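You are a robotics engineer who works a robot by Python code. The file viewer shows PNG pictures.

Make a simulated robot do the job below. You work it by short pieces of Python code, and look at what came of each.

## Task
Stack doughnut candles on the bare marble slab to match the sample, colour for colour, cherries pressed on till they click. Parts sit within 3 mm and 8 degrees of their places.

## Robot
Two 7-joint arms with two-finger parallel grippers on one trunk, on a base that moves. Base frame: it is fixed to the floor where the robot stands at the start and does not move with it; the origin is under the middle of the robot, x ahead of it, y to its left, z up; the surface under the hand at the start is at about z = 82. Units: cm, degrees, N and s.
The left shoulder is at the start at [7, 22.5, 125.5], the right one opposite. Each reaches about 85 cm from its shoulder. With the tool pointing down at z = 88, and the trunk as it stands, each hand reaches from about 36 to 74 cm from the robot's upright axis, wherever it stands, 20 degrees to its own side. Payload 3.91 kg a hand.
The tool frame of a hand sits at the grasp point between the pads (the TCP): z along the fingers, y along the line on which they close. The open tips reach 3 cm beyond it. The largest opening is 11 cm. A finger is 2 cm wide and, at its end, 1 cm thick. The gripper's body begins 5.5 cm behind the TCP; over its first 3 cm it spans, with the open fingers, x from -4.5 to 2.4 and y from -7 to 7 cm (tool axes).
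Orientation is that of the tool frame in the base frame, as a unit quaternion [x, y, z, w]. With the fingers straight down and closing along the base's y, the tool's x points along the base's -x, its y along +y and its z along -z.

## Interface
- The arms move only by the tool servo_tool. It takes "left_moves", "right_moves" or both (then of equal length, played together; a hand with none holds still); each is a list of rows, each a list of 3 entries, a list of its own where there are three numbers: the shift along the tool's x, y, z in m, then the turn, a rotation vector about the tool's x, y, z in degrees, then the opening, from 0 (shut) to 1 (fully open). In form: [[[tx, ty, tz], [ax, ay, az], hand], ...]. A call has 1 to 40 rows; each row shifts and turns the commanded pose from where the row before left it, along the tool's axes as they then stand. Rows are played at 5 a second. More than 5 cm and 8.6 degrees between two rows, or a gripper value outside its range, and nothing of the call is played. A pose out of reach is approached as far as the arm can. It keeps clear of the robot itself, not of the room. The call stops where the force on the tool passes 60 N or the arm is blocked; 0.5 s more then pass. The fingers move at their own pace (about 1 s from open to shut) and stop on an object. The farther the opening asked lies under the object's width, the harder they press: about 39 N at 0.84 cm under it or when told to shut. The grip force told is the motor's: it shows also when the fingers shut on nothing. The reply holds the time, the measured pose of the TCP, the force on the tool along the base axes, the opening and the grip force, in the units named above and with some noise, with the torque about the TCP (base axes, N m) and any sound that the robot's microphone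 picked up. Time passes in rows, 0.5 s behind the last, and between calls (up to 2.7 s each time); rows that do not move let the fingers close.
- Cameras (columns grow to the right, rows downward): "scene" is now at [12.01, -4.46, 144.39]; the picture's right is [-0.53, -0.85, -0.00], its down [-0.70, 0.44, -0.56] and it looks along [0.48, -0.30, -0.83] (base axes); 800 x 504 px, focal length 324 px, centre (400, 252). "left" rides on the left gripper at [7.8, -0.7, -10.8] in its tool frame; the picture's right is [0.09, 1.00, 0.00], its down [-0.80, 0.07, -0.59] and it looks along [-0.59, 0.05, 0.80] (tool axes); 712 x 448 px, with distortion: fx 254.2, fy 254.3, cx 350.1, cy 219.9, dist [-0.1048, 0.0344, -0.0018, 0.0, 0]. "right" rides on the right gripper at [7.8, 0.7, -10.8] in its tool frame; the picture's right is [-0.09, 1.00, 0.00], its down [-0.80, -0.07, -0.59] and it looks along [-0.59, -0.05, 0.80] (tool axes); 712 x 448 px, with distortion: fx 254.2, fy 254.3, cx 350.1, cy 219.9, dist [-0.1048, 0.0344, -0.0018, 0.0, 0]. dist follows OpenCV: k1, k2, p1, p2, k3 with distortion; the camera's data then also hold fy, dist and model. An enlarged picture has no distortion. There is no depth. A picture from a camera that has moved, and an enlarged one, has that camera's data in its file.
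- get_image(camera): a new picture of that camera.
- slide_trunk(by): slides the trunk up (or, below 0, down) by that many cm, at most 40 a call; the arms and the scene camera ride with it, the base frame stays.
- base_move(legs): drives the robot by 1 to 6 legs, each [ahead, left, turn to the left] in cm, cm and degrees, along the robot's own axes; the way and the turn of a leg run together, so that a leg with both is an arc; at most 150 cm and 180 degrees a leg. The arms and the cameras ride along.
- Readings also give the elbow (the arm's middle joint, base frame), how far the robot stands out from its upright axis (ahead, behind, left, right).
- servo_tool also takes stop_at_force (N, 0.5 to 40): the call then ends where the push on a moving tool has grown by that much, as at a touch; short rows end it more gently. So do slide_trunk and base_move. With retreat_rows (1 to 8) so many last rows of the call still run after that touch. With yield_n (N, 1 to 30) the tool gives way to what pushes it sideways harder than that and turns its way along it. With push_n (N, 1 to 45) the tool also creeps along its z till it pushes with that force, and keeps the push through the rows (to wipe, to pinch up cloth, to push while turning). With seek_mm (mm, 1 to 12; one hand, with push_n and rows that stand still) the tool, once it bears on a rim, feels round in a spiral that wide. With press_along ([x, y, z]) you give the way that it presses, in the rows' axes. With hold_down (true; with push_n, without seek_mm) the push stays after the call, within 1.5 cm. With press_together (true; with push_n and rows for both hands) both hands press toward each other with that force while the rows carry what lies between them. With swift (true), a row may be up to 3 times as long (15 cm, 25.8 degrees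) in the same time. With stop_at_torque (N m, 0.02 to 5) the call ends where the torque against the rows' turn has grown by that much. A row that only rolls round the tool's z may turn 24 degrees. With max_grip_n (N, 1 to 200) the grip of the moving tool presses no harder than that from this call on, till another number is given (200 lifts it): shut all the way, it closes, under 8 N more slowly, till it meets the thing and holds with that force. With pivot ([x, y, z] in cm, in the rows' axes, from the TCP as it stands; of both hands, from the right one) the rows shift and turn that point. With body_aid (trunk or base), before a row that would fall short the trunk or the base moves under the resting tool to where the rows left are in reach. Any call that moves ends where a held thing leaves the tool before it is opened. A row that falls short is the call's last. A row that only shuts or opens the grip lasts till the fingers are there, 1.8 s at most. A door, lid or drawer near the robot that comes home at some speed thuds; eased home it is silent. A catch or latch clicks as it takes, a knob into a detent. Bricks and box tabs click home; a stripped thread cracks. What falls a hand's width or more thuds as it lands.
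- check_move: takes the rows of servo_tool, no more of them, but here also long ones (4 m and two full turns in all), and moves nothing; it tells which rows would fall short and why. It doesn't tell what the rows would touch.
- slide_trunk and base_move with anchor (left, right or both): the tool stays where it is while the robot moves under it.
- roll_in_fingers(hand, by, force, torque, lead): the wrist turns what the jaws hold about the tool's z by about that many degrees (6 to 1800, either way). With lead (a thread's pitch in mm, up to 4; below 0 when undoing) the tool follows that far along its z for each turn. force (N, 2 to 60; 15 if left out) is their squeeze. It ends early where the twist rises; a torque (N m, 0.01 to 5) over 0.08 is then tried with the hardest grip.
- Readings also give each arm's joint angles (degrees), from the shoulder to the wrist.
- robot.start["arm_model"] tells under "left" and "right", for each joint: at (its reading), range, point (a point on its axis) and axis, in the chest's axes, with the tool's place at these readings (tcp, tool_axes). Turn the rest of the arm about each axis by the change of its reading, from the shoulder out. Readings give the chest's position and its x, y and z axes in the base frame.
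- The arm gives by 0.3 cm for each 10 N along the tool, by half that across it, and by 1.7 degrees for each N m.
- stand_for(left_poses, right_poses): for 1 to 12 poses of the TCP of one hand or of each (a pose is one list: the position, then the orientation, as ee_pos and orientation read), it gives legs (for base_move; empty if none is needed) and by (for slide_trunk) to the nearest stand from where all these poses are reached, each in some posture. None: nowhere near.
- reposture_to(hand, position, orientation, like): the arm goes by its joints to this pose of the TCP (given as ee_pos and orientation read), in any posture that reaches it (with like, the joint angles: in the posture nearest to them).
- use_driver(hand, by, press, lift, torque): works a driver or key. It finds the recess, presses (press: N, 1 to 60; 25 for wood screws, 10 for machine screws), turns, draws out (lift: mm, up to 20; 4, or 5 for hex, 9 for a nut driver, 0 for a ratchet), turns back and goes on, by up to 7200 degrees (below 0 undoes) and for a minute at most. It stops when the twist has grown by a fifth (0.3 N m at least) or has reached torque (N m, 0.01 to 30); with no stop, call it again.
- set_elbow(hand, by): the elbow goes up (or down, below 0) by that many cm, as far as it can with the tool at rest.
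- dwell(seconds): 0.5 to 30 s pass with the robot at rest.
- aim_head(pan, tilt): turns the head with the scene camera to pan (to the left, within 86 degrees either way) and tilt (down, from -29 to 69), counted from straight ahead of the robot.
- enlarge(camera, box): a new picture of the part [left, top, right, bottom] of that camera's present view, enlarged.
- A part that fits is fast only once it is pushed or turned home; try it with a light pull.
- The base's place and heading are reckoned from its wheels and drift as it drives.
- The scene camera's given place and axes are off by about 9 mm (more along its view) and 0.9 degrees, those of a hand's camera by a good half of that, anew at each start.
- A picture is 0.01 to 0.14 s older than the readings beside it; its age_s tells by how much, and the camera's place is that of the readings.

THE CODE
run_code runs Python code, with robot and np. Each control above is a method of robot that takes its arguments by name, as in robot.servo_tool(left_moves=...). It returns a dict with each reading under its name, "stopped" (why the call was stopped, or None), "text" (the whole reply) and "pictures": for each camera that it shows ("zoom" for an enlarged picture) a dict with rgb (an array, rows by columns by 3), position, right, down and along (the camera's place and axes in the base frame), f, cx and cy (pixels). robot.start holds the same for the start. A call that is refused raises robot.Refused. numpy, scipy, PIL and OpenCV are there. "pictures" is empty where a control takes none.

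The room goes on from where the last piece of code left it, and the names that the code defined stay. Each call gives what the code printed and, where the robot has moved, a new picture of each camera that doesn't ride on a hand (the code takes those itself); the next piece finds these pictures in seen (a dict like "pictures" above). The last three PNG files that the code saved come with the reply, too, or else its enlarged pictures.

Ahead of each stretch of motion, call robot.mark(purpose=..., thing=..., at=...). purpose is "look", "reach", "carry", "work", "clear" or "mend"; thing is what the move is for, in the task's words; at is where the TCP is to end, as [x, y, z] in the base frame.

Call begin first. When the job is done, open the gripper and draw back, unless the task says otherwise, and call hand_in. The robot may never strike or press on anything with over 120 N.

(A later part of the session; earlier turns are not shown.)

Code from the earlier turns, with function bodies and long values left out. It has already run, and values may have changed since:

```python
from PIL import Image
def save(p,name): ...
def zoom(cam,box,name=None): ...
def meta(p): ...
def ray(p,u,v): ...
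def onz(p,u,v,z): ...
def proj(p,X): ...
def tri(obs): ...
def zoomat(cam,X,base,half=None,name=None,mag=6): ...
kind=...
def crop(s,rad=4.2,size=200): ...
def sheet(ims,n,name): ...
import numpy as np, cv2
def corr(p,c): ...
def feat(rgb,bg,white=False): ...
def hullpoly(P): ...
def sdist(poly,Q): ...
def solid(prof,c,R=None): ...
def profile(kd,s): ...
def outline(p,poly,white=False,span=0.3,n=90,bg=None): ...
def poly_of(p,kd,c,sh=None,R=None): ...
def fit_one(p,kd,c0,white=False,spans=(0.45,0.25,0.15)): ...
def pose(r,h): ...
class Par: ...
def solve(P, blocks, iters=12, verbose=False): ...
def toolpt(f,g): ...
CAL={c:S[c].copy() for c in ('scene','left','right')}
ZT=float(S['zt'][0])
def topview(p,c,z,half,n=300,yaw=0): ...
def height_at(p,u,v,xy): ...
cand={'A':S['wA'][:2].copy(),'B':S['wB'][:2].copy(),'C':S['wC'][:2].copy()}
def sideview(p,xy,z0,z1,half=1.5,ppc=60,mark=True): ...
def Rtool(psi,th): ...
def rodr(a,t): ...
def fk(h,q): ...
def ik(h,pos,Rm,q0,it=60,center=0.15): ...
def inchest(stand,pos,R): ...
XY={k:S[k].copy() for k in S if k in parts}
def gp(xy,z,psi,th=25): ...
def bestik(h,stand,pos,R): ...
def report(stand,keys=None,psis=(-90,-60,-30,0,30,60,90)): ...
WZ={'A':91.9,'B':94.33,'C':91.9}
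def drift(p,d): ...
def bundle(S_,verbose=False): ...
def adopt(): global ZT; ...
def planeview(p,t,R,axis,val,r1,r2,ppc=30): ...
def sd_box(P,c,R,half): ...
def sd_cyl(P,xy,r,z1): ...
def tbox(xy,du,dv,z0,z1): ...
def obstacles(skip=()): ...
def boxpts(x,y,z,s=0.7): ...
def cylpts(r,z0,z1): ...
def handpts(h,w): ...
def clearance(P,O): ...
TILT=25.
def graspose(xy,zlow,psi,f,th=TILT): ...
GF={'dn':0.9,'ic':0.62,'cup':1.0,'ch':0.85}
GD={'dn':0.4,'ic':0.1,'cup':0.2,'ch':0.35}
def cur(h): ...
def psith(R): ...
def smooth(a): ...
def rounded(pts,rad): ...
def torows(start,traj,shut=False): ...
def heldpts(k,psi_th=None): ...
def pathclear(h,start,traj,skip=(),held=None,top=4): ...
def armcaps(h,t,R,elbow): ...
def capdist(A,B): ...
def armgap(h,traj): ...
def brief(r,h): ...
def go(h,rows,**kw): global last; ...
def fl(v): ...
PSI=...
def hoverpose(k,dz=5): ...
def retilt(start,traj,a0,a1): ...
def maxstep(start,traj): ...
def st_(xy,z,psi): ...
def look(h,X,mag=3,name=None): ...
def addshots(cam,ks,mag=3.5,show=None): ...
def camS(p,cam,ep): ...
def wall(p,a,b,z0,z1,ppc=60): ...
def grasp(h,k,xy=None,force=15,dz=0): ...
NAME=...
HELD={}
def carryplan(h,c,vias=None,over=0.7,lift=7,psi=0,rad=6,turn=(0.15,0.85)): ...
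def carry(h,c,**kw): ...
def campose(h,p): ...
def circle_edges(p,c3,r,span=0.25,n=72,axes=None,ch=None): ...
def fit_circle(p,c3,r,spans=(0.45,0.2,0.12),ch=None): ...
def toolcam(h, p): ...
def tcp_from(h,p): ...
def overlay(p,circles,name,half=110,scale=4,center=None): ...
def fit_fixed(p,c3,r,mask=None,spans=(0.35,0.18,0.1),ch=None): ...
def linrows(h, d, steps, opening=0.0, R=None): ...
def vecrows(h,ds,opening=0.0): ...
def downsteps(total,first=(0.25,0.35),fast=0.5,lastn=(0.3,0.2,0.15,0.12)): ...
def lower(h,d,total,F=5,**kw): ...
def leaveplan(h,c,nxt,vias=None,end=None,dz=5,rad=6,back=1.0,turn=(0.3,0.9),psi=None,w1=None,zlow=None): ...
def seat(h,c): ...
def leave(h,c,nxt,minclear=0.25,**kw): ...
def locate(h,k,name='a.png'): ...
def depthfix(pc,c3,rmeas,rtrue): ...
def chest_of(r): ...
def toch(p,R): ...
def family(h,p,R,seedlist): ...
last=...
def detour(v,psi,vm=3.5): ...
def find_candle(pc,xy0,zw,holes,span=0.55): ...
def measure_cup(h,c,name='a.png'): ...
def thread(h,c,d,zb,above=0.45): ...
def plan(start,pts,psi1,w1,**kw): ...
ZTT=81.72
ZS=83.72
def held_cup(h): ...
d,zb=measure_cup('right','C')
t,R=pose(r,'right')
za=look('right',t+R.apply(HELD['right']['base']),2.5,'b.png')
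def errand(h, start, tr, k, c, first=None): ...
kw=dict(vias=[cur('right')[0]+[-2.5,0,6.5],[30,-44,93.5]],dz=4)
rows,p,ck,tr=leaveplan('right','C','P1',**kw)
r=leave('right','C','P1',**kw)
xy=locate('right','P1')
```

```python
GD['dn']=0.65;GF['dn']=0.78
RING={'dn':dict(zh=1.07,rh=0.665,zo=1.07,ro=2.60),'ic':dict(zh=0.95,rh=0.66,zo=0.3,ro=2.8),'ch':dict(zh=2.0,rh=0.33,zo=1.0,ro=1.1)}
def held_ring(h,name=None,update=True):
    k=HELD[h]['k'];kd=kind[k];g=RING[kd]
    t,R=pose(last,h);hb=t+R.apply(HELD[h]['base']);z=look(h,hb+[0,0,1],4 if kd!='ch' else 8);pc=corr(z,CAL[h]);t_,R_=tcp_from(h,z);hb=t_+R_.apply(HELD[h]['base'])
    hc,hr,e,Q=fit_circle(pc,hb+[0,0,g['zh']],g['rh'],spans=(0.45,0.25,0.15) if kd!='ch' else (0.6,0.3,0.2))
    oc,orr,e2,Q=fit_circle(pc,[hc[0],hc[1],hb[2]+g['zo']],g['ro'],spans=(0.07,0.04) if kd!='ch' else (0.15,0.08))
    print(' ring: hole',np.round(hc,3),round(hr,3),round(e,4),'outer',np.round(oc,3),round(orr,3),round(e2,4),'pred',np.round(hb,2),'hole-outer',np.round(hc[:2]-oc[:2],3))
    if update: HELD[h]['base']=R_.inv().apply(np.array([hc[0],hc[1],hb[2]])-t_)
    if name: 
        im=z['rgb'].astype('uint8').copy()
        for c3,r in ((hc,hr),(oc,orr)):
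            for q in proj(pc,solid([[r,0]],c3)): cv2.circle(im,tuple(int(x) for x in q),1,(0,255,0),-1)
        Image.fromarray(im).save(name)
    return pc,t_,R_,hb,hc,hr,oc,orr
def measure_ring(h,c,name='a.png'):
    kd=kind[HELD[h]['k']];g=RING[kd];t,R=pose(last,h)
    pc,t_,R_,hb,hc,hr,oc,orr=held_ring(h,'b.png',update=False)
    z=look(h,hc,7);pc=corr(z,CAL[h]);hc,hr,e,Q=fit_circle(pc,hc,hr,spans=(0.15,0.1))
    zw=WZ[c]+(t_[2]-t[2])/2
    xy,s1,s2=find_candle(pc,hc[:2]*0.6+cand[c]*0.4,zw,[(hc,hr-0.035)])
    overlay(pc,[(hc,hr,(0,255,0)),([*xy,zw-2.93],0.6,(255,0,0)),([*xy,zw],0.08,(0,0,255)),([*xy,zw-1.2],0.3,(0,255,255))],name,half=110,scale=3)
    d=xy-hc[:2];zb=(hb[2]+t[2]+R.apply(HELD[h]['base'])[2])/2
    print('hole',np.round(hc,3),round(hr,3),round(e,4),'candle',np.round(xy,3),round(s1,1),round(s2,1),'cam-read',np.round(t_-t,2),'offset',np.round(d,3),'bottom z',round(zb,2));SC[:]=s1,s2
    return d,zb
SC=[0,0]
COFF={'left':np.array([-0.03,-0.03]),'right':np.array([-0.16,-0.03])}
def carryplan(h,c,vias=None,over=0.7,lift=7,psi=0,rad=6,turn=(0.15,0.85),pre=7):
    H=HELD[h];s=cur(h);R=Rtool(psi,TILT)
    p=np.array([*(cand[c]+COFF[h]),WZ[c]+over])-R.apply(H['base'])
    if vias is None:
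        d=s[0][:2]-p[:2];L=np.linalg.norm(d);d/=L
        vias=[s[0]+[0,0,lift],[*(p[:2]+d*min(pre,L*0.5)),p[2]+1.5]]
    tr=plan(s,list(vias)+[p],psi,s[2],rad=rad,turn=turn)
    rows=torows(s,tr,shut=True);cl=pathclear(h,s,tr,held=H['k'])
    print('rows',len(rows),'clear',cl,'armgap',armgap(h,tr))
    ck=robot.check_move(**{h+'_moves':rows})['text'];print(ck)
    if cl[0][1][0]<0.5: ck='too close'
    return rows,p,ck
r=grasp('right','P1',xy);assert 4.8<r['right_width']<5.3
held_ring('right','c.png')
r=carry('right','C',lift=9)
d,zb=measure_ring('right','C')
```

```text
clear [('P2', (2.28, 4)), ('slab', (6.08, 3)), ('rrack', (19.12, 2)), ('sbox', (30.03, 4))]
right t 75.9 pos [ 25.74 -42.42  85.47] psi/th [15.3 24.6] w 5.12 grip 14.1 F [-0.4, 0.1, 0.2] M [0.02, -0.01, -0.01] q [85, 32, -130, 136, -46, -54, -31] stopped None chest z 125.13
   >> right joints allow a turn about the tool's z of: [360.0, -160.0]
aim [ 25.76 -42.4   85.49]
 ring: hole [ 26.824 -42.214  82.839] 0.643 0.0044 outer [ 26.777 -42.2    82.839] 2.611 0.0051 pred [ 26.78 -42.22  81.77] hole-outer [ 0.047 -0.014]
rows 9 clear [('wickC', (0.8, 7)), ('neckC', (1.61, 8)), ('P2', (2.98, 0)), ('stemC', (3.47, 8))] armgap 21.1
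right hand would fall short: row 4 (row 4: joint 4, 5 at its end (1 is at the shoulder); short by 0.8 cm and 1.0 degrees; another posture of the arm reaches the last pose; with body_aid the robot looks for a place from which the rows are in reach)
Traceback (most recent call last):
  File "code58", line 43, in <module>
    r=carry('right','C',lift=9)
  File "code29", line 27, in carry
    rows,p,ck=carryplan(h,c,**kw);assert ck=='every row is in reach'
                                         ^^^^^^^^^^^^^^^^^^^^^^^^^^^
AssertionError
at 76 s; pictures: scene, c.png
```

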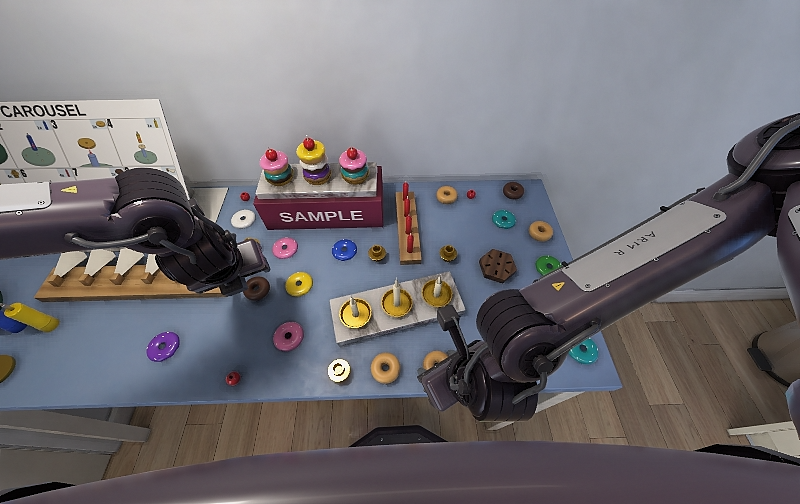

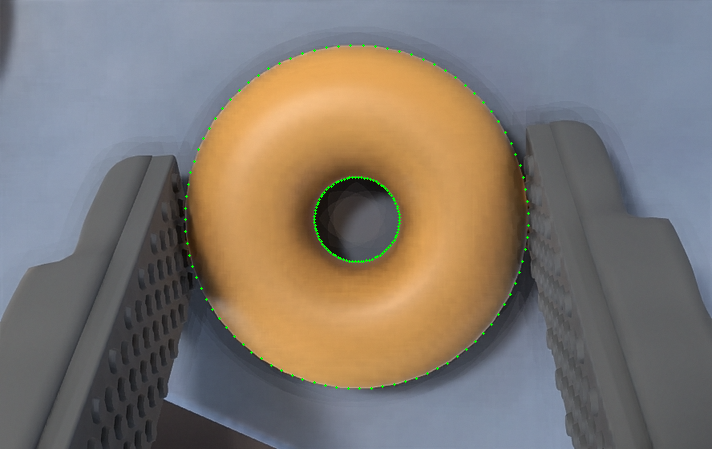

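```python
s=cur('right')[0]
r=carry('right','C',vias=[s+[1,0,4],[33,-44.8,98.3]],rad=5)
d,zb=measure_ring('right','C')
```

```text
rows 9 clear [('wickC', (0.85, 7)), ('neckC', (1.61, 8)), ('P2', (2.89, 1)), ('stemC', (3.47, 8))] armgap 21.2
every row is in reach
right t 78.2 pos [ 38.53 -46.12  96.1 ] psi/th [ 0.2 25.3] w 5.06 grip 14.1 F [0.3, 0.1, -0.2] M [-0.03, -0.02, 0.0] q [101, 36, -111, 129, -67, -27, -13] stopped None chest z 125.06
   >> right joints allow a turn about the tool's z of: [190.0, -170.0]
aim [ 38.54 -46.17  96.22]
 ring: hole [ 39.661 -46.117  93.645] 0.648 0.0069 outer [ 39.625 -46.097  93.645] 2.602 0.0057 pred [ 39.67 -46.12  92.58] hole-outer [ 0.035 -0.02 ]
hole [ 39.662 -46.119  93.645] 0.647 0.0052 candle [ 39.493 -46.108] 20.9 7.9 cam-read [ 0.26 -0.02  0.22] offset [-0.169  0.011] bottom z 92.47
at 78 s; pictures: scene, b.png, a.png
```

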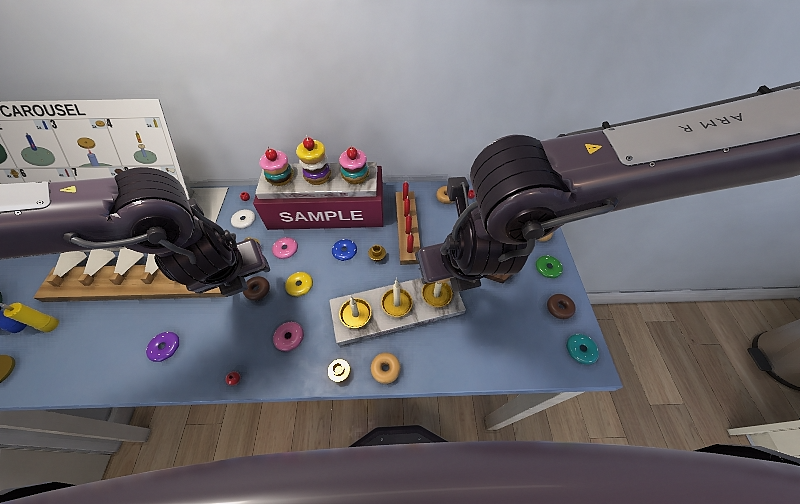

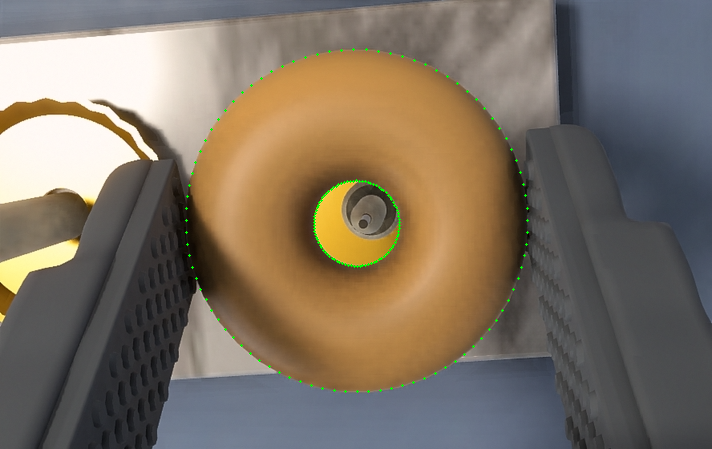

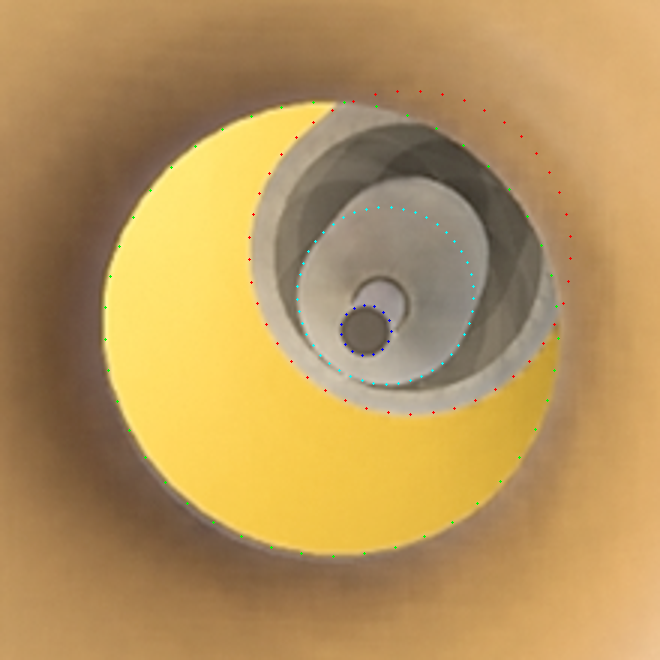

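```python
def lower1(h,c,d,zb,zend,F=5):
    total=zb-zend;s=downsteps(total,first=(0.25,0.4,0.5),lastn=(0.35,0.22,0.13))
    ds=[[0,0,-x] for x in s]
    for i,f in enumerate((0.5,0.35,0.15)): ds[i][0],ds[i][1]=d[0]*f,d[1]*f
    robot.mark(purpose="carry",thing=NAME[HELD[h]['k']],at=fl(cur(h)[0]+[d[0],d[1],-total]))
    r=go(h,vecrows(h,ds),stop_at_force=F);t,R=pose(r,h);hb=t+R.apply(HELD[h]['base']);print('bottom now',np.round(hb,2),'aimed',round(zend,2))
    look(h,hb,2.5,'c.png');return r
r=lower1('right','C',d+[0.01,0],zb,ZS+0.42)
```

```text
right t 82.7 pos [ 38.45 -46.29  88.11] psi/th [ 0.2 25.3] w 5.06 grip 13.9 F [0.2, 0.0, -0.4] M [0.03, -0.01, 0.01] q [92, 34, -119, 123, -56, -37, -22] stopped stopped in row 19 (right hand): the force on the tool changed by as much as was asked; the commanded pose now lies on the row's line, as far along as the tool got chest z 124.91
   >> right joints allow a turn about the tool's z of: [210.0, -160.0]
   >> stopped in row 19 (right hand): the force on the tool changed by as much as was asked; the commanded pose now lies on the row's line, as far along as the tool got
bottom now [ 39.34 -46.27  84.37] aimed 84.14
at 83 s; pictures: scene, c.png
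```

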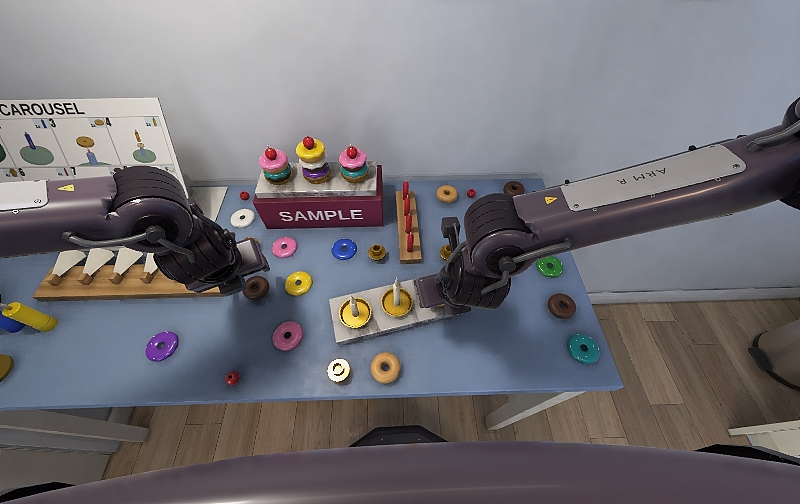

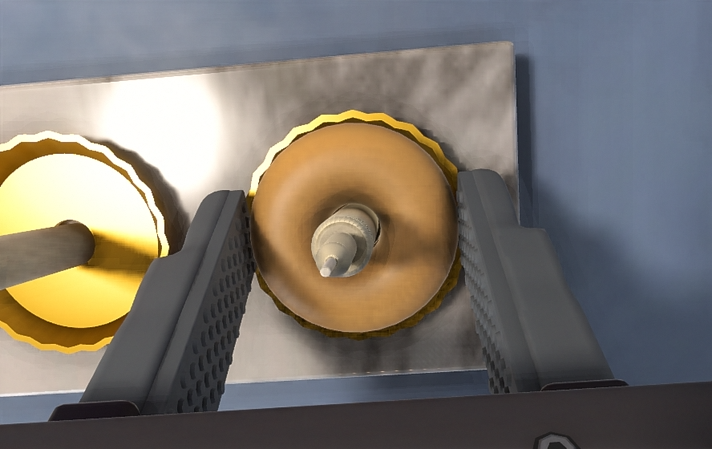

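```python
rows,p,ck,tr=leaveplan('right','C','T2',zlow=WZ['C']+1.5)
assert errand('right',cur('right'),tr,'T2','C')
r=leave('right','C','T2',zlow=WZ['C']+1.5)
scn=robot.get_image(camera='scene')['pictures']['scene']
def slabzoom(name='b.png'):
    scn=robot.get_image(camera='scene')['pictures']['scene'];return zoomat('scene',[*cand['B'],86.5],corr(scn,CAL['scene']),mag=5.5,name=name)
zz=slabzoom()
xy=locate('left','C3')
```

```text
rows 14 clear [('G2', (0.8, 0)), ('G1', (1.42, 0)), ('wickC', (1.53, 4)), ('slab', (1.77, 0)), ('neckC', (2.01, 3))] armgap 22.0
every row is in reach
errand T2 13 29 every row is in reach
rows 14 clear [('G2', (0.8, 0)), ('G1', (1.42, 0)), ('wickC', (1.53, 4)), ('slab', (1.77, 0)), ('neckC', (2.01, 3))] armgap 22.0
every row is in reach
right t 86.4 pos [ 54.47 -68.59  90.16] psi/th [ 9.7 25. ] w 6.96 grip 0.0 F [0.0, 0.0, 0.3] M [-0.01, -0.02, -0.05] q [95, 50, -118, 85, -42, -1, -76] stopped None chest z 124.82
   >> right joints allow a turn about the tool's z of: [270.0, -110.0]
aim [ 54.41 -68.55  90.18]
C3 seen [ 50.91 -11.68] map [ 50.96 -11.63] cam-read [ 0.    0.12 -0.05] (90, np.float64(-0.53), np.float64(0.53))
at 86 s; pictures: scene, b.png, a.png
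```

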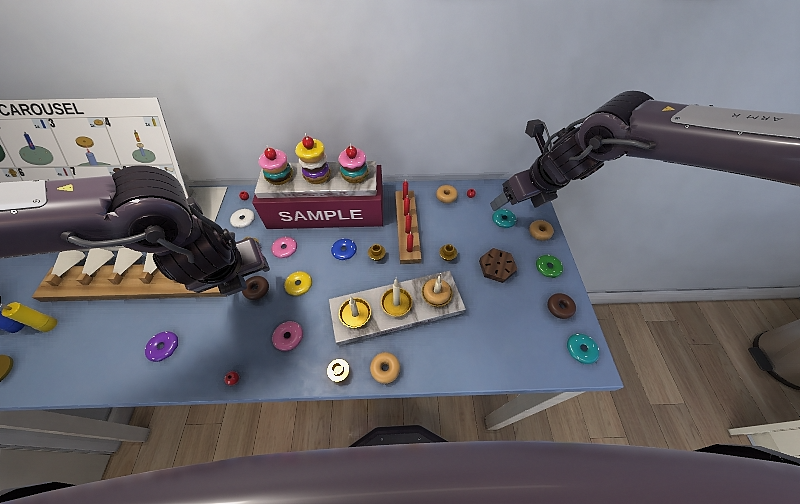

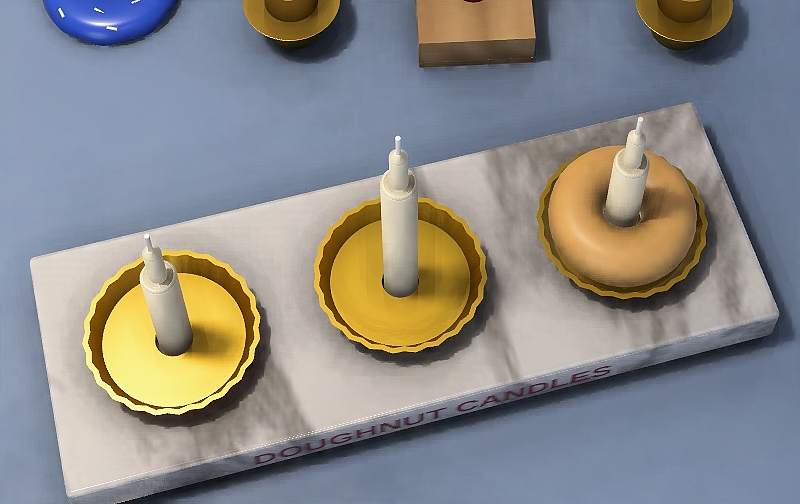

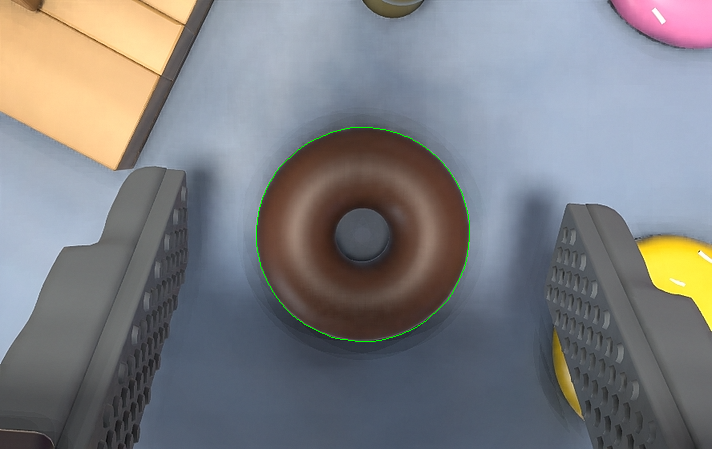

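```python
GD['dn']=0.68
r=grasp('left','C3',xy);assert 4.8<r['left_width']<5.3
held_ring('left')
r=carry('left','A')
d,zb=measure_ring('left','A')
```

```text
clear [('Y', (0.96, 5)), ('rack', (1.34, 5)), ('blades', (1.36, 0)), ('K2', (4.53, 5))]
left t 89.3 pos [ 50.2  -11.74  85.46] psi/th [10.  24.9] w 5.05 grip 15.1 F [-0.1, -0.4, 0.5] M [0.01, 0.01, -0.03] q [93, 57, -125, 116, -53, -37, -15] stopped None chest z 124.91
   >> left joints allow a turn about the tool's z of: [160.0, -200.0]
aim [ 50.13 -11.93  85.52]
 ring: hole [ 50.868 -11.519  82.743] 0.647 0.0047 outer [ 50.809 -11.56   82.743] 2.611 0.0055 pred [ 50.82 -11.71  81.67] hole-outer [0.059 0.041]
rows 11 clear [('wickA', (0.82, 9)), ('neckA', (1.64, 10)), ('rack', (1.94, 0)), ('blades', (1.95, 0))] armgap 25.1
every row is in reach
left t 92.6 pos [ 38.49 -30.37  96.2 ] psi/th [ 0.1 25.2] w 5.05 grip 14.7 F [-0.1, -0.8, -0.1] M [0.01, 0.01, 0.01] q [116, 10, -120, 129, -71, -16, 38] stopped None chest z 124.75
   >> left joints allow a turn about the tool's z of: [220.0, -130.0]
aim [ 38.8  -30.16  96.23]
 ring: hole [ 39.377 -30.411  93.588] 0.646 0.0061 outer [ 39.336 -30.431  93.588] 2.607 0.0076 pred [ 39.38 -30.4   92.52] hole-outer [0.042 0.02 ]
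hole [ 39.369 -30.409  93.588] 0.647 0.0037 candle [ 39.562 -30.176] 15.0 5.3 cam-read [ 0.12 -0.05  0.06] offset [0.193 0.232] bottom z 92.49
at 93 s; pictures: scene, b.png, a.png
```

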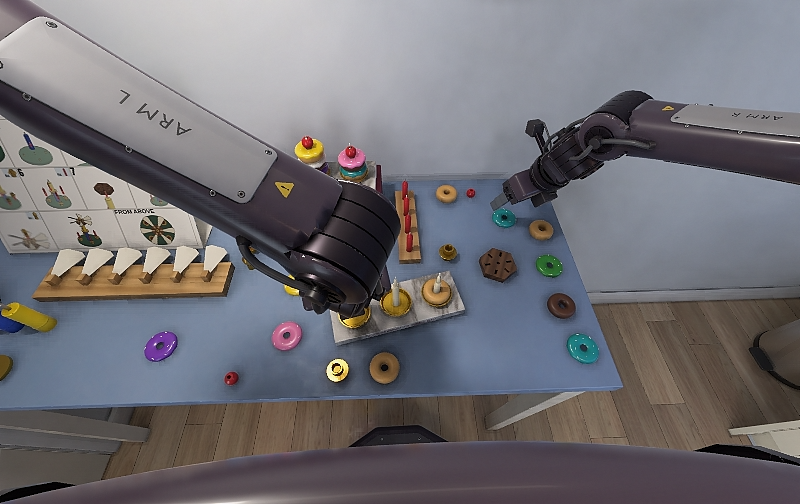

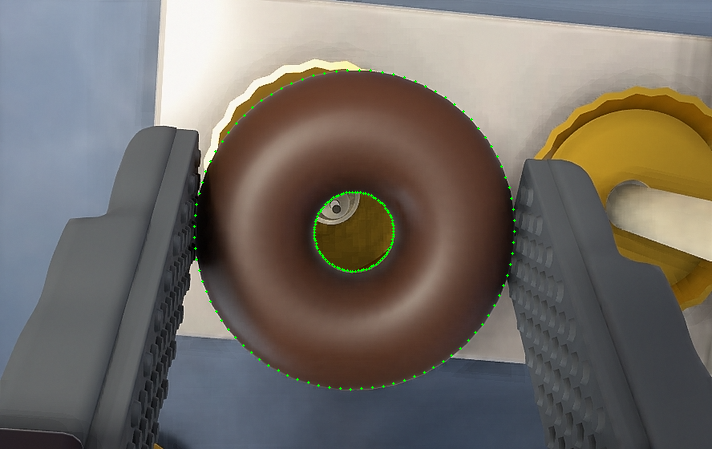

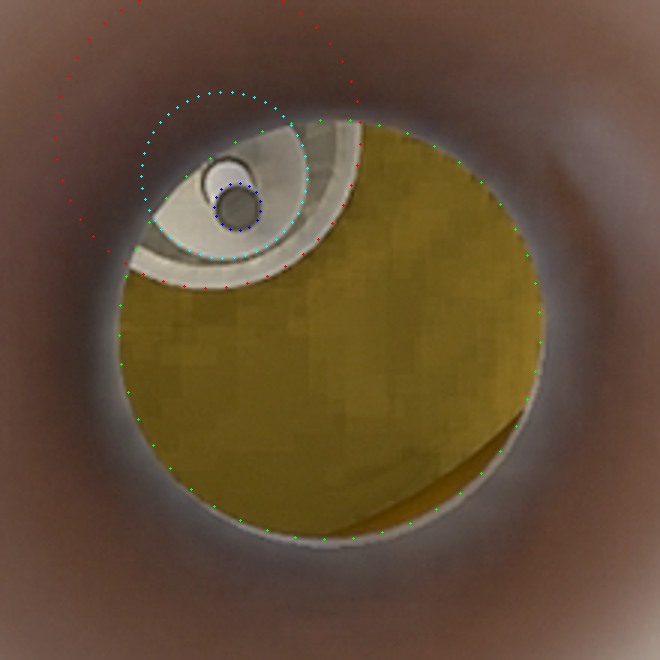

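```python
r=lower1('left','A',d+[0.02,0.01],zb,ZS+0.55)
s=cur('left')[0]
for psi in (-15,0,15):
    PSI['P2']=psi;print(psi);rows,p,ck,tr=leaveplan('left','A','P2',vias=[s+[-2,0,5.5],[31.5,-32,93.5]],dz=4);errand('left',cur('left'),tr,'P2','B')
    g=graspose(XY['P2'],ZTT+GD['dn'],psi,GF['dn']);print(sorted((round(v,1),k) for k,v in clearance(g+Rtool(psi,TILT).apply(handpts('left',6.8)),obstacles(('P2',))).items())[:3])
```

```text
left t 97.1 pos [ 38.82 -30.07  88.28] psi/th [ 0.1 25. ] w 5.05 grip 15.6 F [-0.8, -2.8, -2.4] M [-0.06, 0.01, -0.04] q [104, 7, -129, 122, -64, -28, 34] stopped stopped in row 19 (left hand): the force on the tool changed by as much as was asked; the commanded pose now lies on the row's line, as far along as the tool got chest z 124.68
   >> left joints allow a turn about the tool's z of: [170.0, -140.0]
   >> stopped in row 19 (left hand): the force on the tool changed by as much as was asked; the commanded pose now lies on the row's line, as far along as the tool got
bottom now [ 39.59 -30.08  84.54] aimed 84.27
-15
rows 9 clear [('G3', (0.93, 0)), ('G1', (1.37, 0)), ('h1', (1.79, 7)), ('slab', (1.85, 0)), ('stemA', (2.44, 0))] armgap 20.5
left hand would fall short: row 8 (row 8: the arm would meet the robot's body; short by 1.1 cm and 0.0 degrees; another posture of the arm reaches the last pose; with body_aid the robot looks for a place from which the rows are in reach)
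errand P2 8 21 left hand would fall short: row 7 (row 7: the arm would meet the robot's body; short by 1.4 cm and 0.0 degrees; another posture of the arm reaches the last pose; with body_aid the robot looks for a place from which the r
[(np.float64(0.9), 'h1'), (np.float64(3.7), 'slab'), (np.float64(5.3), 'G3')]
0
rows 9 clear [('G3', (0.94, 0)), ('G1', (1.37, 0)), ('slab', (1.85, 0)), ('h1', (2.03, 7)), ('stemA', (2.44, 0))] armgap 18.9
left hand would fall short: row 7, 8, 9 (row 7: the arm would meet the robot's body; short by 0.6 cm and 0.0 degrees; another posture of the arm reaches the last pose; with body_aid the robot looks for a place from which the rows are in reach)
errand P2 8 21 left hand would fall short: row 6, 7, 8 (row 6: the arm would meet the robot's body; short by 0.7 cm and 0.0 degrees; another posture of the arm reaches the last pose; with body_aid the robot looks for a place from which
[(np.float64(1.0), 'h1'), (np.float64(4.8), 'slab'), (np.float64(6.3), 'G1')]
15
rows 9 clear [('G3', (0.94, 0)), ('G1', (1.37, 0)), ('slab', (1.85, 0)), ('h1', (2.28, 7)), ('stemA', (2.42, 2))] armgap 17.8
left hand would fall short: row 8 (row 8: the arm would meet the robot's body; short by 1.4 cm and 0.0 degrees; another posture of the arm reaches the last pose; with body_aid the robot looks for a place from which the rows are in reach)
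errand P2 8 21 left hand would fall short: row 7 (row 7: the arm would meet the robot's body; short by 1.4 cm and 0.0 degrees; another posture of the arm reaches the last pose; with body_aid the robot looks for a place from which the r
[(np.float64(1.4), 'h1'), (np.float64(3.7), 'slab'), (np.float64(5.3), 'G1')]
at 97 s; pictures: scene, c.png
```

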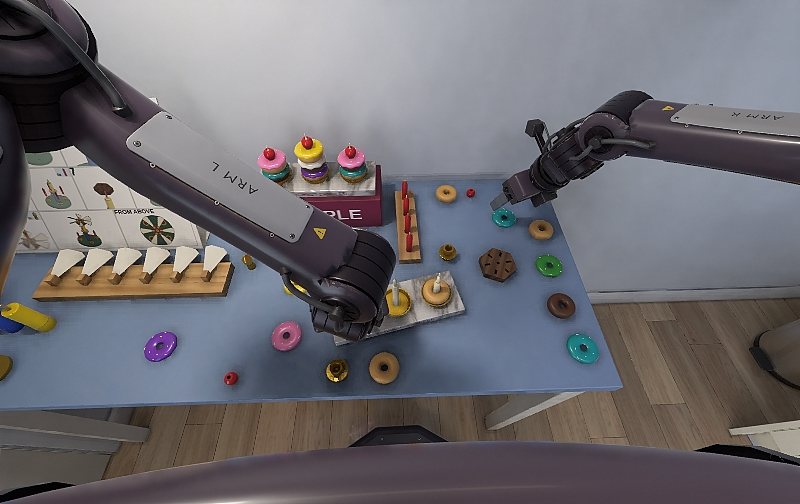

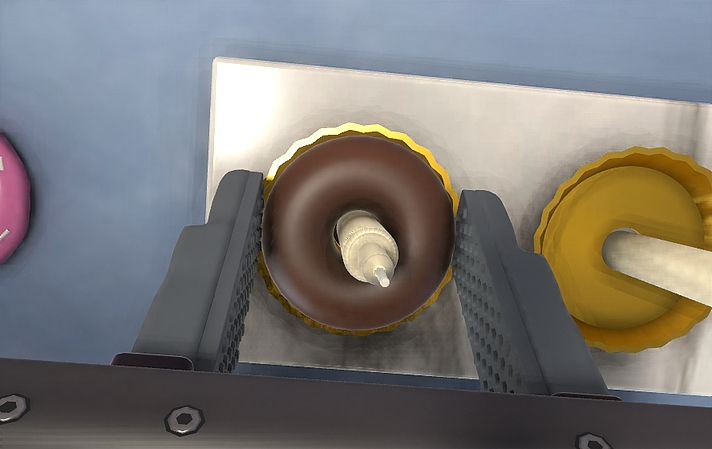

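```python
for psi in (-30,-45,-60):
    PSI['P2']=psi;print(psi);rows,p,ck,tr=leaveplan('left','A','P2',vias=[s+[-2.5,0,5.5],[32,-31.5,93]],dz=3.5,turn=(0.3,0.95));errand('left',cur('left'),tr,'P2','B')
    g=graspose(XY['P2'],ZTT+GD['dn'],psi,GF['dn']);print(sorted((round(v,1),k) for k,v in clearance(g+Rtool(psi,TILT).apply(handpts('left',6.8)),obstacles(('P2',))).items())[:3])
for psi in (0,-15):
    PSI['P2']=psi;print(psi);rows,p,ck,tr=leaveplan('left','A','P2',vias=[s+[-3,0,3.5],[31.5,-32,90.5]],dz=2.5);errand('left',cur('left'),tr,'P2','B')
```

```text
-30
rows 12 clear [('G3', (0.74, 0)), ('G1', (1.23, 0)), ('slab', (1.65, 0)), ('h1', (1.88, 10)), ('P2', (2.13, 10))] armgap 22.6
every row is in reach
errand P2 11 25 every row is in reach
[(np.float64(0.6), 'h1'), (np.float64(2.8), 'slab'), (np.float64(4.3), 'G3')]
-45
rows 16 clear [('G3', (0.65, 0)), ('G1', (1.18, 0)), ('slab', (1.56, 0)), ('P2', (2.13, 14)), ('stemA', (2.44, 0))] armgap 23.5
every row is in reach
errand P2 15 33 every row is in reach
[(np.float64(0.8), 'h1'), (np.float64(2.1), 'slab'), (np.float64(3.7), 'G3')]
-60
rows 19 clear [('G3', (0.62, 0)), ('G1', (1.16, 0)), ('slab', (1.52, 0)), ('P2', (2.13, 17)), ('stemA', (2.44, 0))] armgap 24.1
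every row is in reach
errand P2 18 39 every row is in reach
[(np.float64(1.7), 'h1'), (np.float64(1.7), 'slab'), (np.float64(3.3), 'G3')]
0
rows 8 clear [('G3', (0.89, 0)), ('h1', (0.95, 4)), ('P2', (1.27, 6)), ('G1', (1.35, 0)), ('slab', (1.79, 0))] armgap 19.8
left hand would fall short: row 7 (row 7: the arm would meet the robot's body; short by 1.1 cm and 0.0 degrees; another posture of the arm reaches the last pose; with body_aid the robot looks for a place from which the rows are in reach)
errand P2 7 20 left hand would fall short: row 6 (row 6: the arm would meet the robot's body; short by 1.2 cm and 0.0 degrees; another posture of the arm reaches the last pose; with body_aid the robot looks for a place from which the r
-15
rows 8 clear [('G3', (0.88, 0)), ('h1', (1.15, 5)), ('P2', (1.27, 6)), ('G1', (1.35, 0)), ('slab', (1.79, 0))] armgap 21.3
left hand would fall short: row 7 (row 7: the arm would meet the robot's body; short by 0.4 cm and 0.0 degrees; another posture of the arm reaches the last pose; with body_aid the robot looks for a place from which the rows are in reach)
errand P2 7 20 left hand would fall short: row 6 (row 6: the arm would meet the robot's body; short by 0.4 cm and 0.0 degrees; another posture of the arm reaches the last pose; with body_aid the robot looks for a place from which the r
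at 97 s; pictures: scene
```

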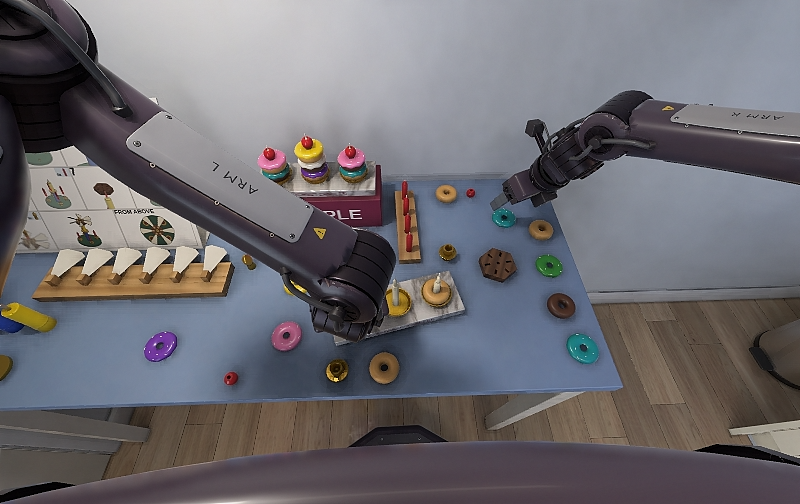

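```python
PSI['P2']=-30
r=leave('left','A','P2',vias=[s+[-2.5,0,5.5],[32,-31.5,93]],dz=3.5,turn=(0.3,0.95))
xy=locate('left','P2')
z=look('left',[*XY['h1'],ZT+2],3);pc=corr(z,CAL['left']);im=z['rgb'].astype('uint8').copy()
for zz,rr_ in ((ZTT+1.9,2.0),(ZTT+3.7,1.0),(ZTT,1.0)):
    for q in proj(pc,solid([[rr_,zz]],[*XY['h1'],0])): cv2.circle(im,tuple(int(x) for x in q),1,(255,0,0),-1)
Image.fromarray(im).save('b.png')
```

```text
rows 12 clear [('G3', (0.74, 0)), ('G1', (1.23, 0)), ('slab', (1.65, 0)), ('h1', (1.88, 10)), ('P2', (2.13, 10))] armgap 22.6
every row is in reach
left t 100.4 pos [ 28.29 -32.78  89.25] psi/th [-30.   24.9] w 6.77 grip 0.1 F [-1.0, 0.0, 0.6] M [0.0, 0.0, 0.02] q [104, -4, -125, 134, -65, -36, 26] stopped None chest z 124.72
   >> left joints allow a turn about the tool's z of: [70.0, -150.0]
aim [ 28.2  -32.82  89.26]
P2 seen [ 28.85 -33.27] map [ 28.88 -33.21] cam-read [-0.01 -0.   -0.01] (90, np.float64(0.21), np.float64(0.21))
at 100 s; pictures: scene, a.png, b.png
```

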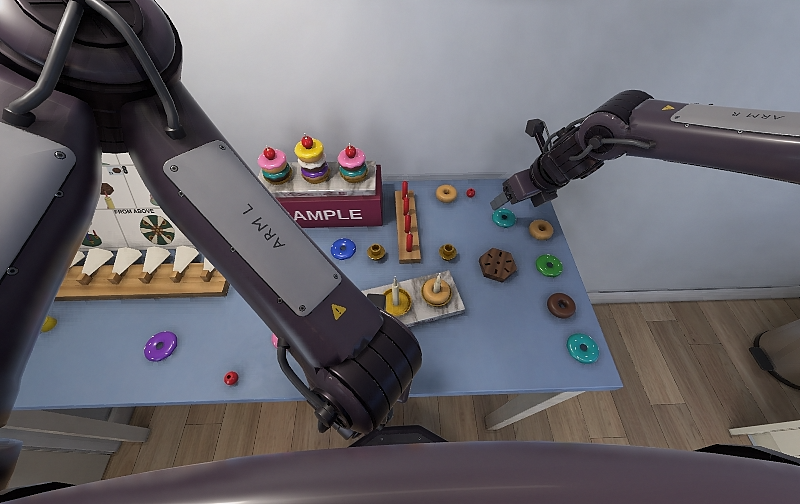

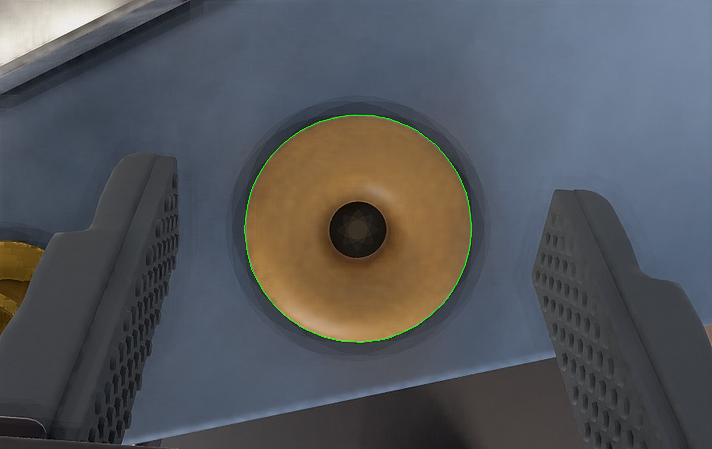

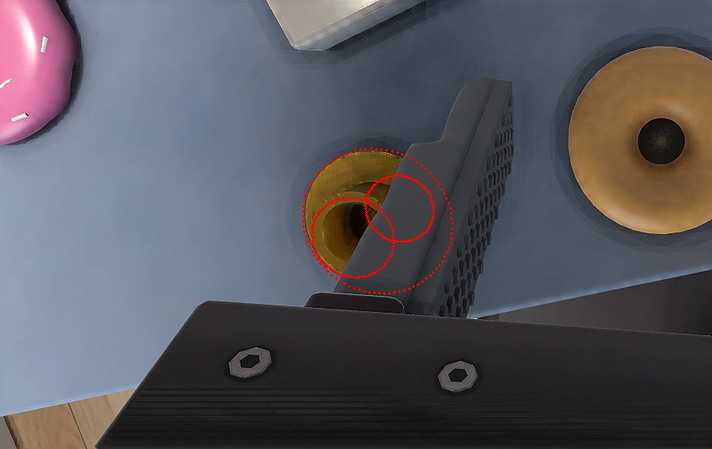

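```python
r=grasp('left','P2',xy);assert 4.8<r['left_width']<5.3
held_ring('left')
s=cur('left')[0]
r=carry('left','B',vias=[s+[1,0,5],[33.5,-36,100.5]],rad=5)
d,zb=measure_ring('left','B')
```

```text
clear [('h1', (0.61, 4)), ('slab', (2.82, 4)), ('G3', (4.32, 2)), ('C3', (4.66, 0))]
left t 103.0 pos [ 27.94 -32.9   85.44] psi/th [-30.1  25.1] w 5.13 grip 13.0 F [0.1, -1.0, 2.0] M [-0.02, -0.04, -0.09] q [98, -5, -131, 129, -60, -42, 22] stopped None chest z 124.72
   >> left joints allow a turn about the tool's z of: [70.0, -170.0]
aim [ 28.18 -32.88  85.52]
 ring: hole [ 28.832 -33.327  82.922] 0.643 0.005 outer [ 28.785 -33.328  82.922] 2.609 0.0047 pred [ 29.03 -33.26  81.85] hole-outer [0.048 0.001]
rows 11 clear [('wickB', (0.83, 9)), ('h1', (1.54, 0)), ('neckB', (1.61, 10)), ('slab', (3.28, 1))] armgap 17.5
every row is in reach
left t 105.5 pos [ 38.78 -38.05  98.64] psi/th [ 0.1 25. ] w 5.12 grip 12.7 F [-0.1, 0.1, -0.5] M [0.0, -0.01, -0.01] q [120, -2, -116, 117, -69, -5, 38] stopped None chest z 124.85
   >> left joints allow a turn about the tool's z of: [150.0, -140.0]
aim [ 38.72 -38.17  98.63]
 ring: hole [ 39.687 -38.08   96.083] 0.644 0.0077 outer [ 39.649 -38.111  96.083] 2.603 0.0057 pred [ 39.69 -38.08  95.01] hole-outer [0.037 0.031]
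hole [ 39.69  -38.081  96.083] 0.646 0.0065 candle [ 39.501 -38.178] 17.3 6.6 cam-read [ 0.09 -0.04  0.1 ] offset [-0.189 -0.098] bottom z 94.97
at 106 s; pictures: scene, b.png, a.png
```

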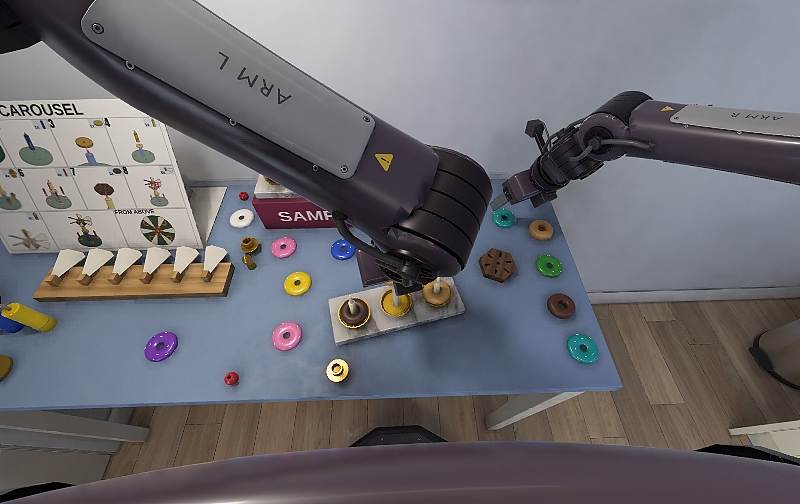

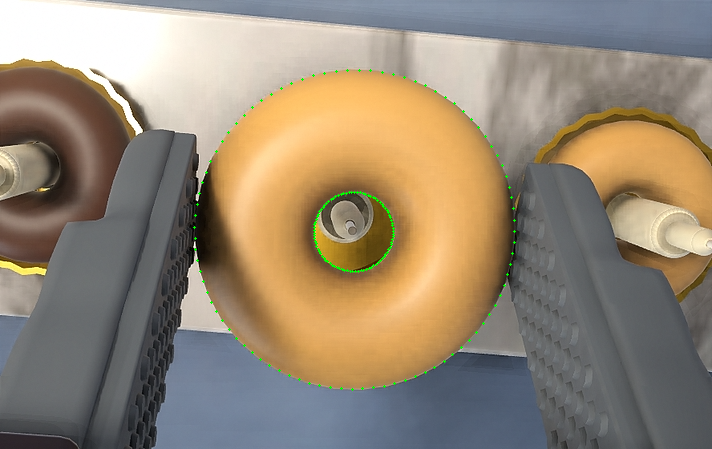

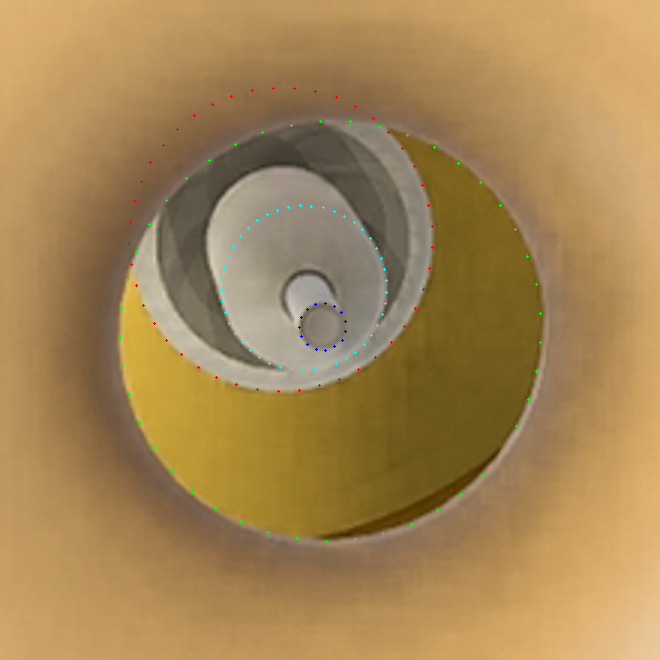

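```python
thread('left','B',d+[0.02,0.01],zb,above=0.2)
d,zb=measure_ring('left','B')
assert np.linalg.norm(d)<0.15 and SC[0]>1.5*SC[1]
r=lower('left',d+[0.02,0.01],zb-(ZS+0.55))
t,R=pose(r,'left');za=look('left',t+R.apply(HELD['left']['base']),2.5,'c.png')
rows,p,ck,tr=leaveplan('left','B','V',zlow=WZ['B']+1.3,back=1.5);errand('left',cur('left'),tr,'V','B')
```

```text
left t 106.7 pos [ 38.72 -38.22  95.1 ] psi/th [ 0. 25.] w 5.12 grip 12.6 F [-0.3, -0.6, -0.3] M [0.0, 0.0, -0.01] q [115, -4, -120, 115, -67, -9, 38] stopped None chest z 124.85
   >> left joints allow a turn about the tool's z of: [120.0, -140.0]
 ring: hole [ 39.655 -38.306  92.601] 0.504 0.021 outer [ 39.631 -38.178  92.601] 2.602 0.0069 pred [ 39.67 -38.15  91.53] hole-outer [ 0.023 -0.128]
hole [ 39.684 -38.296  92.601] 0.515 0.0117 candle [ 39.597 -38.102] 14.4 7.0 cam-read [0.12 0.06 0.15] offset [-0.087  0.194] bottom z 91.45
Traceback (most recent call last):
  File "code67", line 4, in <module>
    assert np.linalg.norm(d)<0.15 and SC[0]>1.5*SC[1]
           ^^^^^^^^^^^^^^^^^^^^^^^^^^^^^^^^^^^^^^^^^^
AssertionError
at 107 s; pictures: scene, b.png, a.png
```

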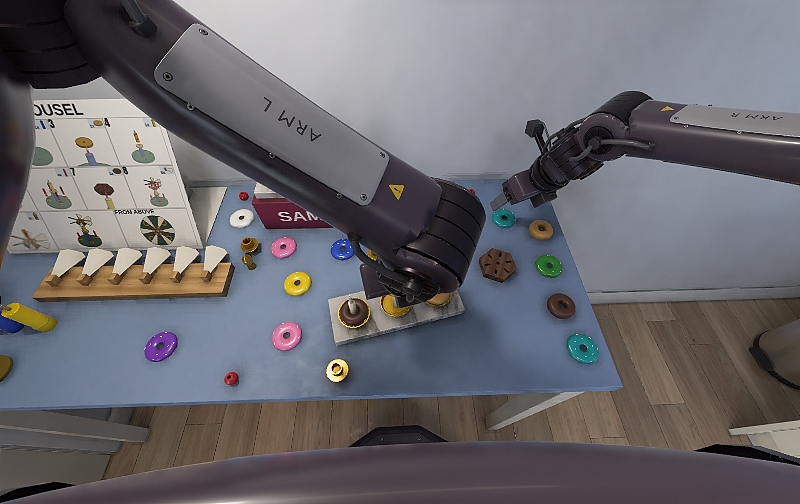

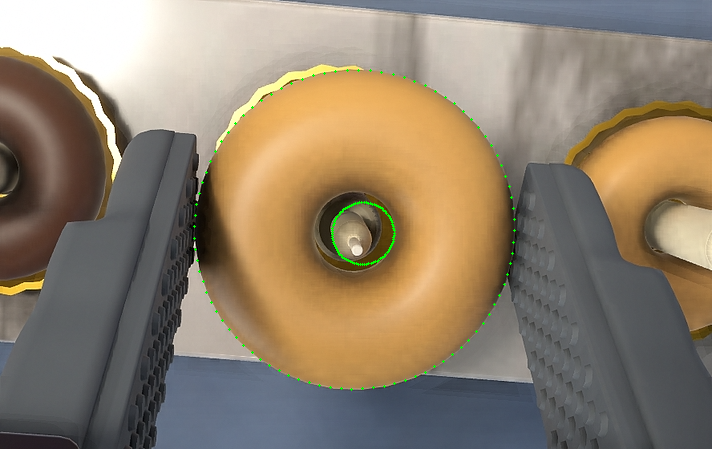

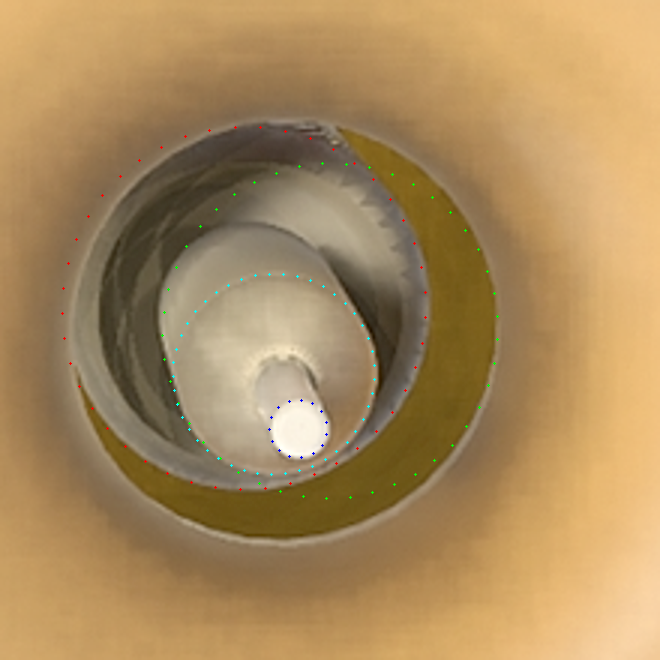

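```python
def measure_ring(h,c,name='a.png',inside=False):
    kd=kind[HELD[h]['k']];g=RING[kd];t,R=pose(last,h)
    if not inside:
        pc,t_,R_,hb,hc,hr,oc,orr=held_ring(h,'b.png',update=False)
        z=look(h,hc,7);pc=corr(z,CAL[h]);hc,hr,e,Q=fit_circle(pc,hc,hr,spans=(0.15,0.1))
        ax=hc[:2] if kd!='dn' else (hc[:2]+oc[:2])/2
        HELD[h]['base']=R_.inv().apply(np.array([*ax,hb[2]])-t_);HELD[h]['outer']=oc[:2]-ax;HELD[h]['hr']=hr
    else:
        hb=t+R.apply(HELD[h]['base']);z=look(h,hb+[0,0,1],4 if kd!='ch' else 8);pc=corr(z,CAL[h]);t_,R_=tcp_from(h,z);hb=t_+R_.apply(HELD[h]['base'])
        oc,orr,e,Q=fit_circle(pc,hb+[0,0,g['zo']],g['ro'],spans=(0.07,0.04) if kd!='ch' else (0.15,0.08))
        ax=oc[:2]-HELD[h]['outer'];print(' moved in grip',np.round(ax-hb[:2],3),round(orr,3));hc=np.array([*ax,hb[2]+g['zh']]);hr=HELD[h]['hr']
        z=look(h,hc,7);pc=corr(z,CAL[h])
    zw=WZ[c]+(t_[2]-t[2])/2
    xy,s1,s2=find_candle(pc,ax*0.6+cand[c]*0.4 if not inside else ax,zw,[(hc,hr-0.035)],span=0.55 if not inside else 0.3)
    overlay(pc,[(hc,hr,(0,255,0)),([*xy,zw-2.93],0.6,(255,0,0)),([*xy,zw],0.08,(0,0,255)),([*xy,zw-1.2],0.3,(0,255,255))],name,half=110,scale=3)
    d=xy-ax;zb=(hb[2]+t[2]+R.apply(HELD[h]['base'])[2])/2
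    print('axis',np.round(ax,3),round(hr,3),round(e,4),'candle',np.round(xy,3),round(s1,1),round(s2,1),'cam-read',np.round(t_-t,2),'offset',np.round(d,3),'bottom z',round(zb,2));SC[:]=s1,s2
    return d,zb
d=np.array([-0.052,0.06])
r=lower('left',d,zb-(ZS+0.55))
t,R=pose(r,'left');za=look('left',t+R.apply(HELD['left']['base']),2.5,'c.png')
rows,p,ck,tr=leaveplan('left','B','V',zlow=WZ['B']+1.3,back=1.5);errand('left',cur('left'),tr,'V','B')
```

```text
left t 110.8 pos [ 38.75 -38.15  88.17] psi/th [ 0. 25.] w 5.12 grip 13.1 F [-0.4, -0.9, 0.7] M [0.0, 0.02, 0.0] q [104, -7, -126, 109, -65, -18, 37] stopped None chest z 124.66
   >> left joints allow a turn about the tool's z of: [90.0, -140.0]
bottom now [ 39.58 -38.14  84.45]
rows 19 clear [('G1', (0.91, 0)), ('wickB', (1.09, 0)), ('G2', (1.24, 0)), ('P1', (1.29, 0)), ('G3', (1.32, 0))] armgap 20.2
left hand would fall short: row 11, 12, 13 (row 11: joint 4, 5 at its end (1 is at the shoulder); short by 2.4 cm and 0.0 degrees; another posture of the arm reaches the last pose; with body_aid the robot looks for a place from which the rows are in reach)
errand V 18 38 left hand would fall short: row 10, 11, 12 (row 10: joint 4, 5 at its end (1 is at the shoulder); short by 2.1 cm and 0.0 degrees; another posture of the arm reaches the last pose; with body_aid the robot looks for a pla
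at 111 s; pictures: scene, c.png
```

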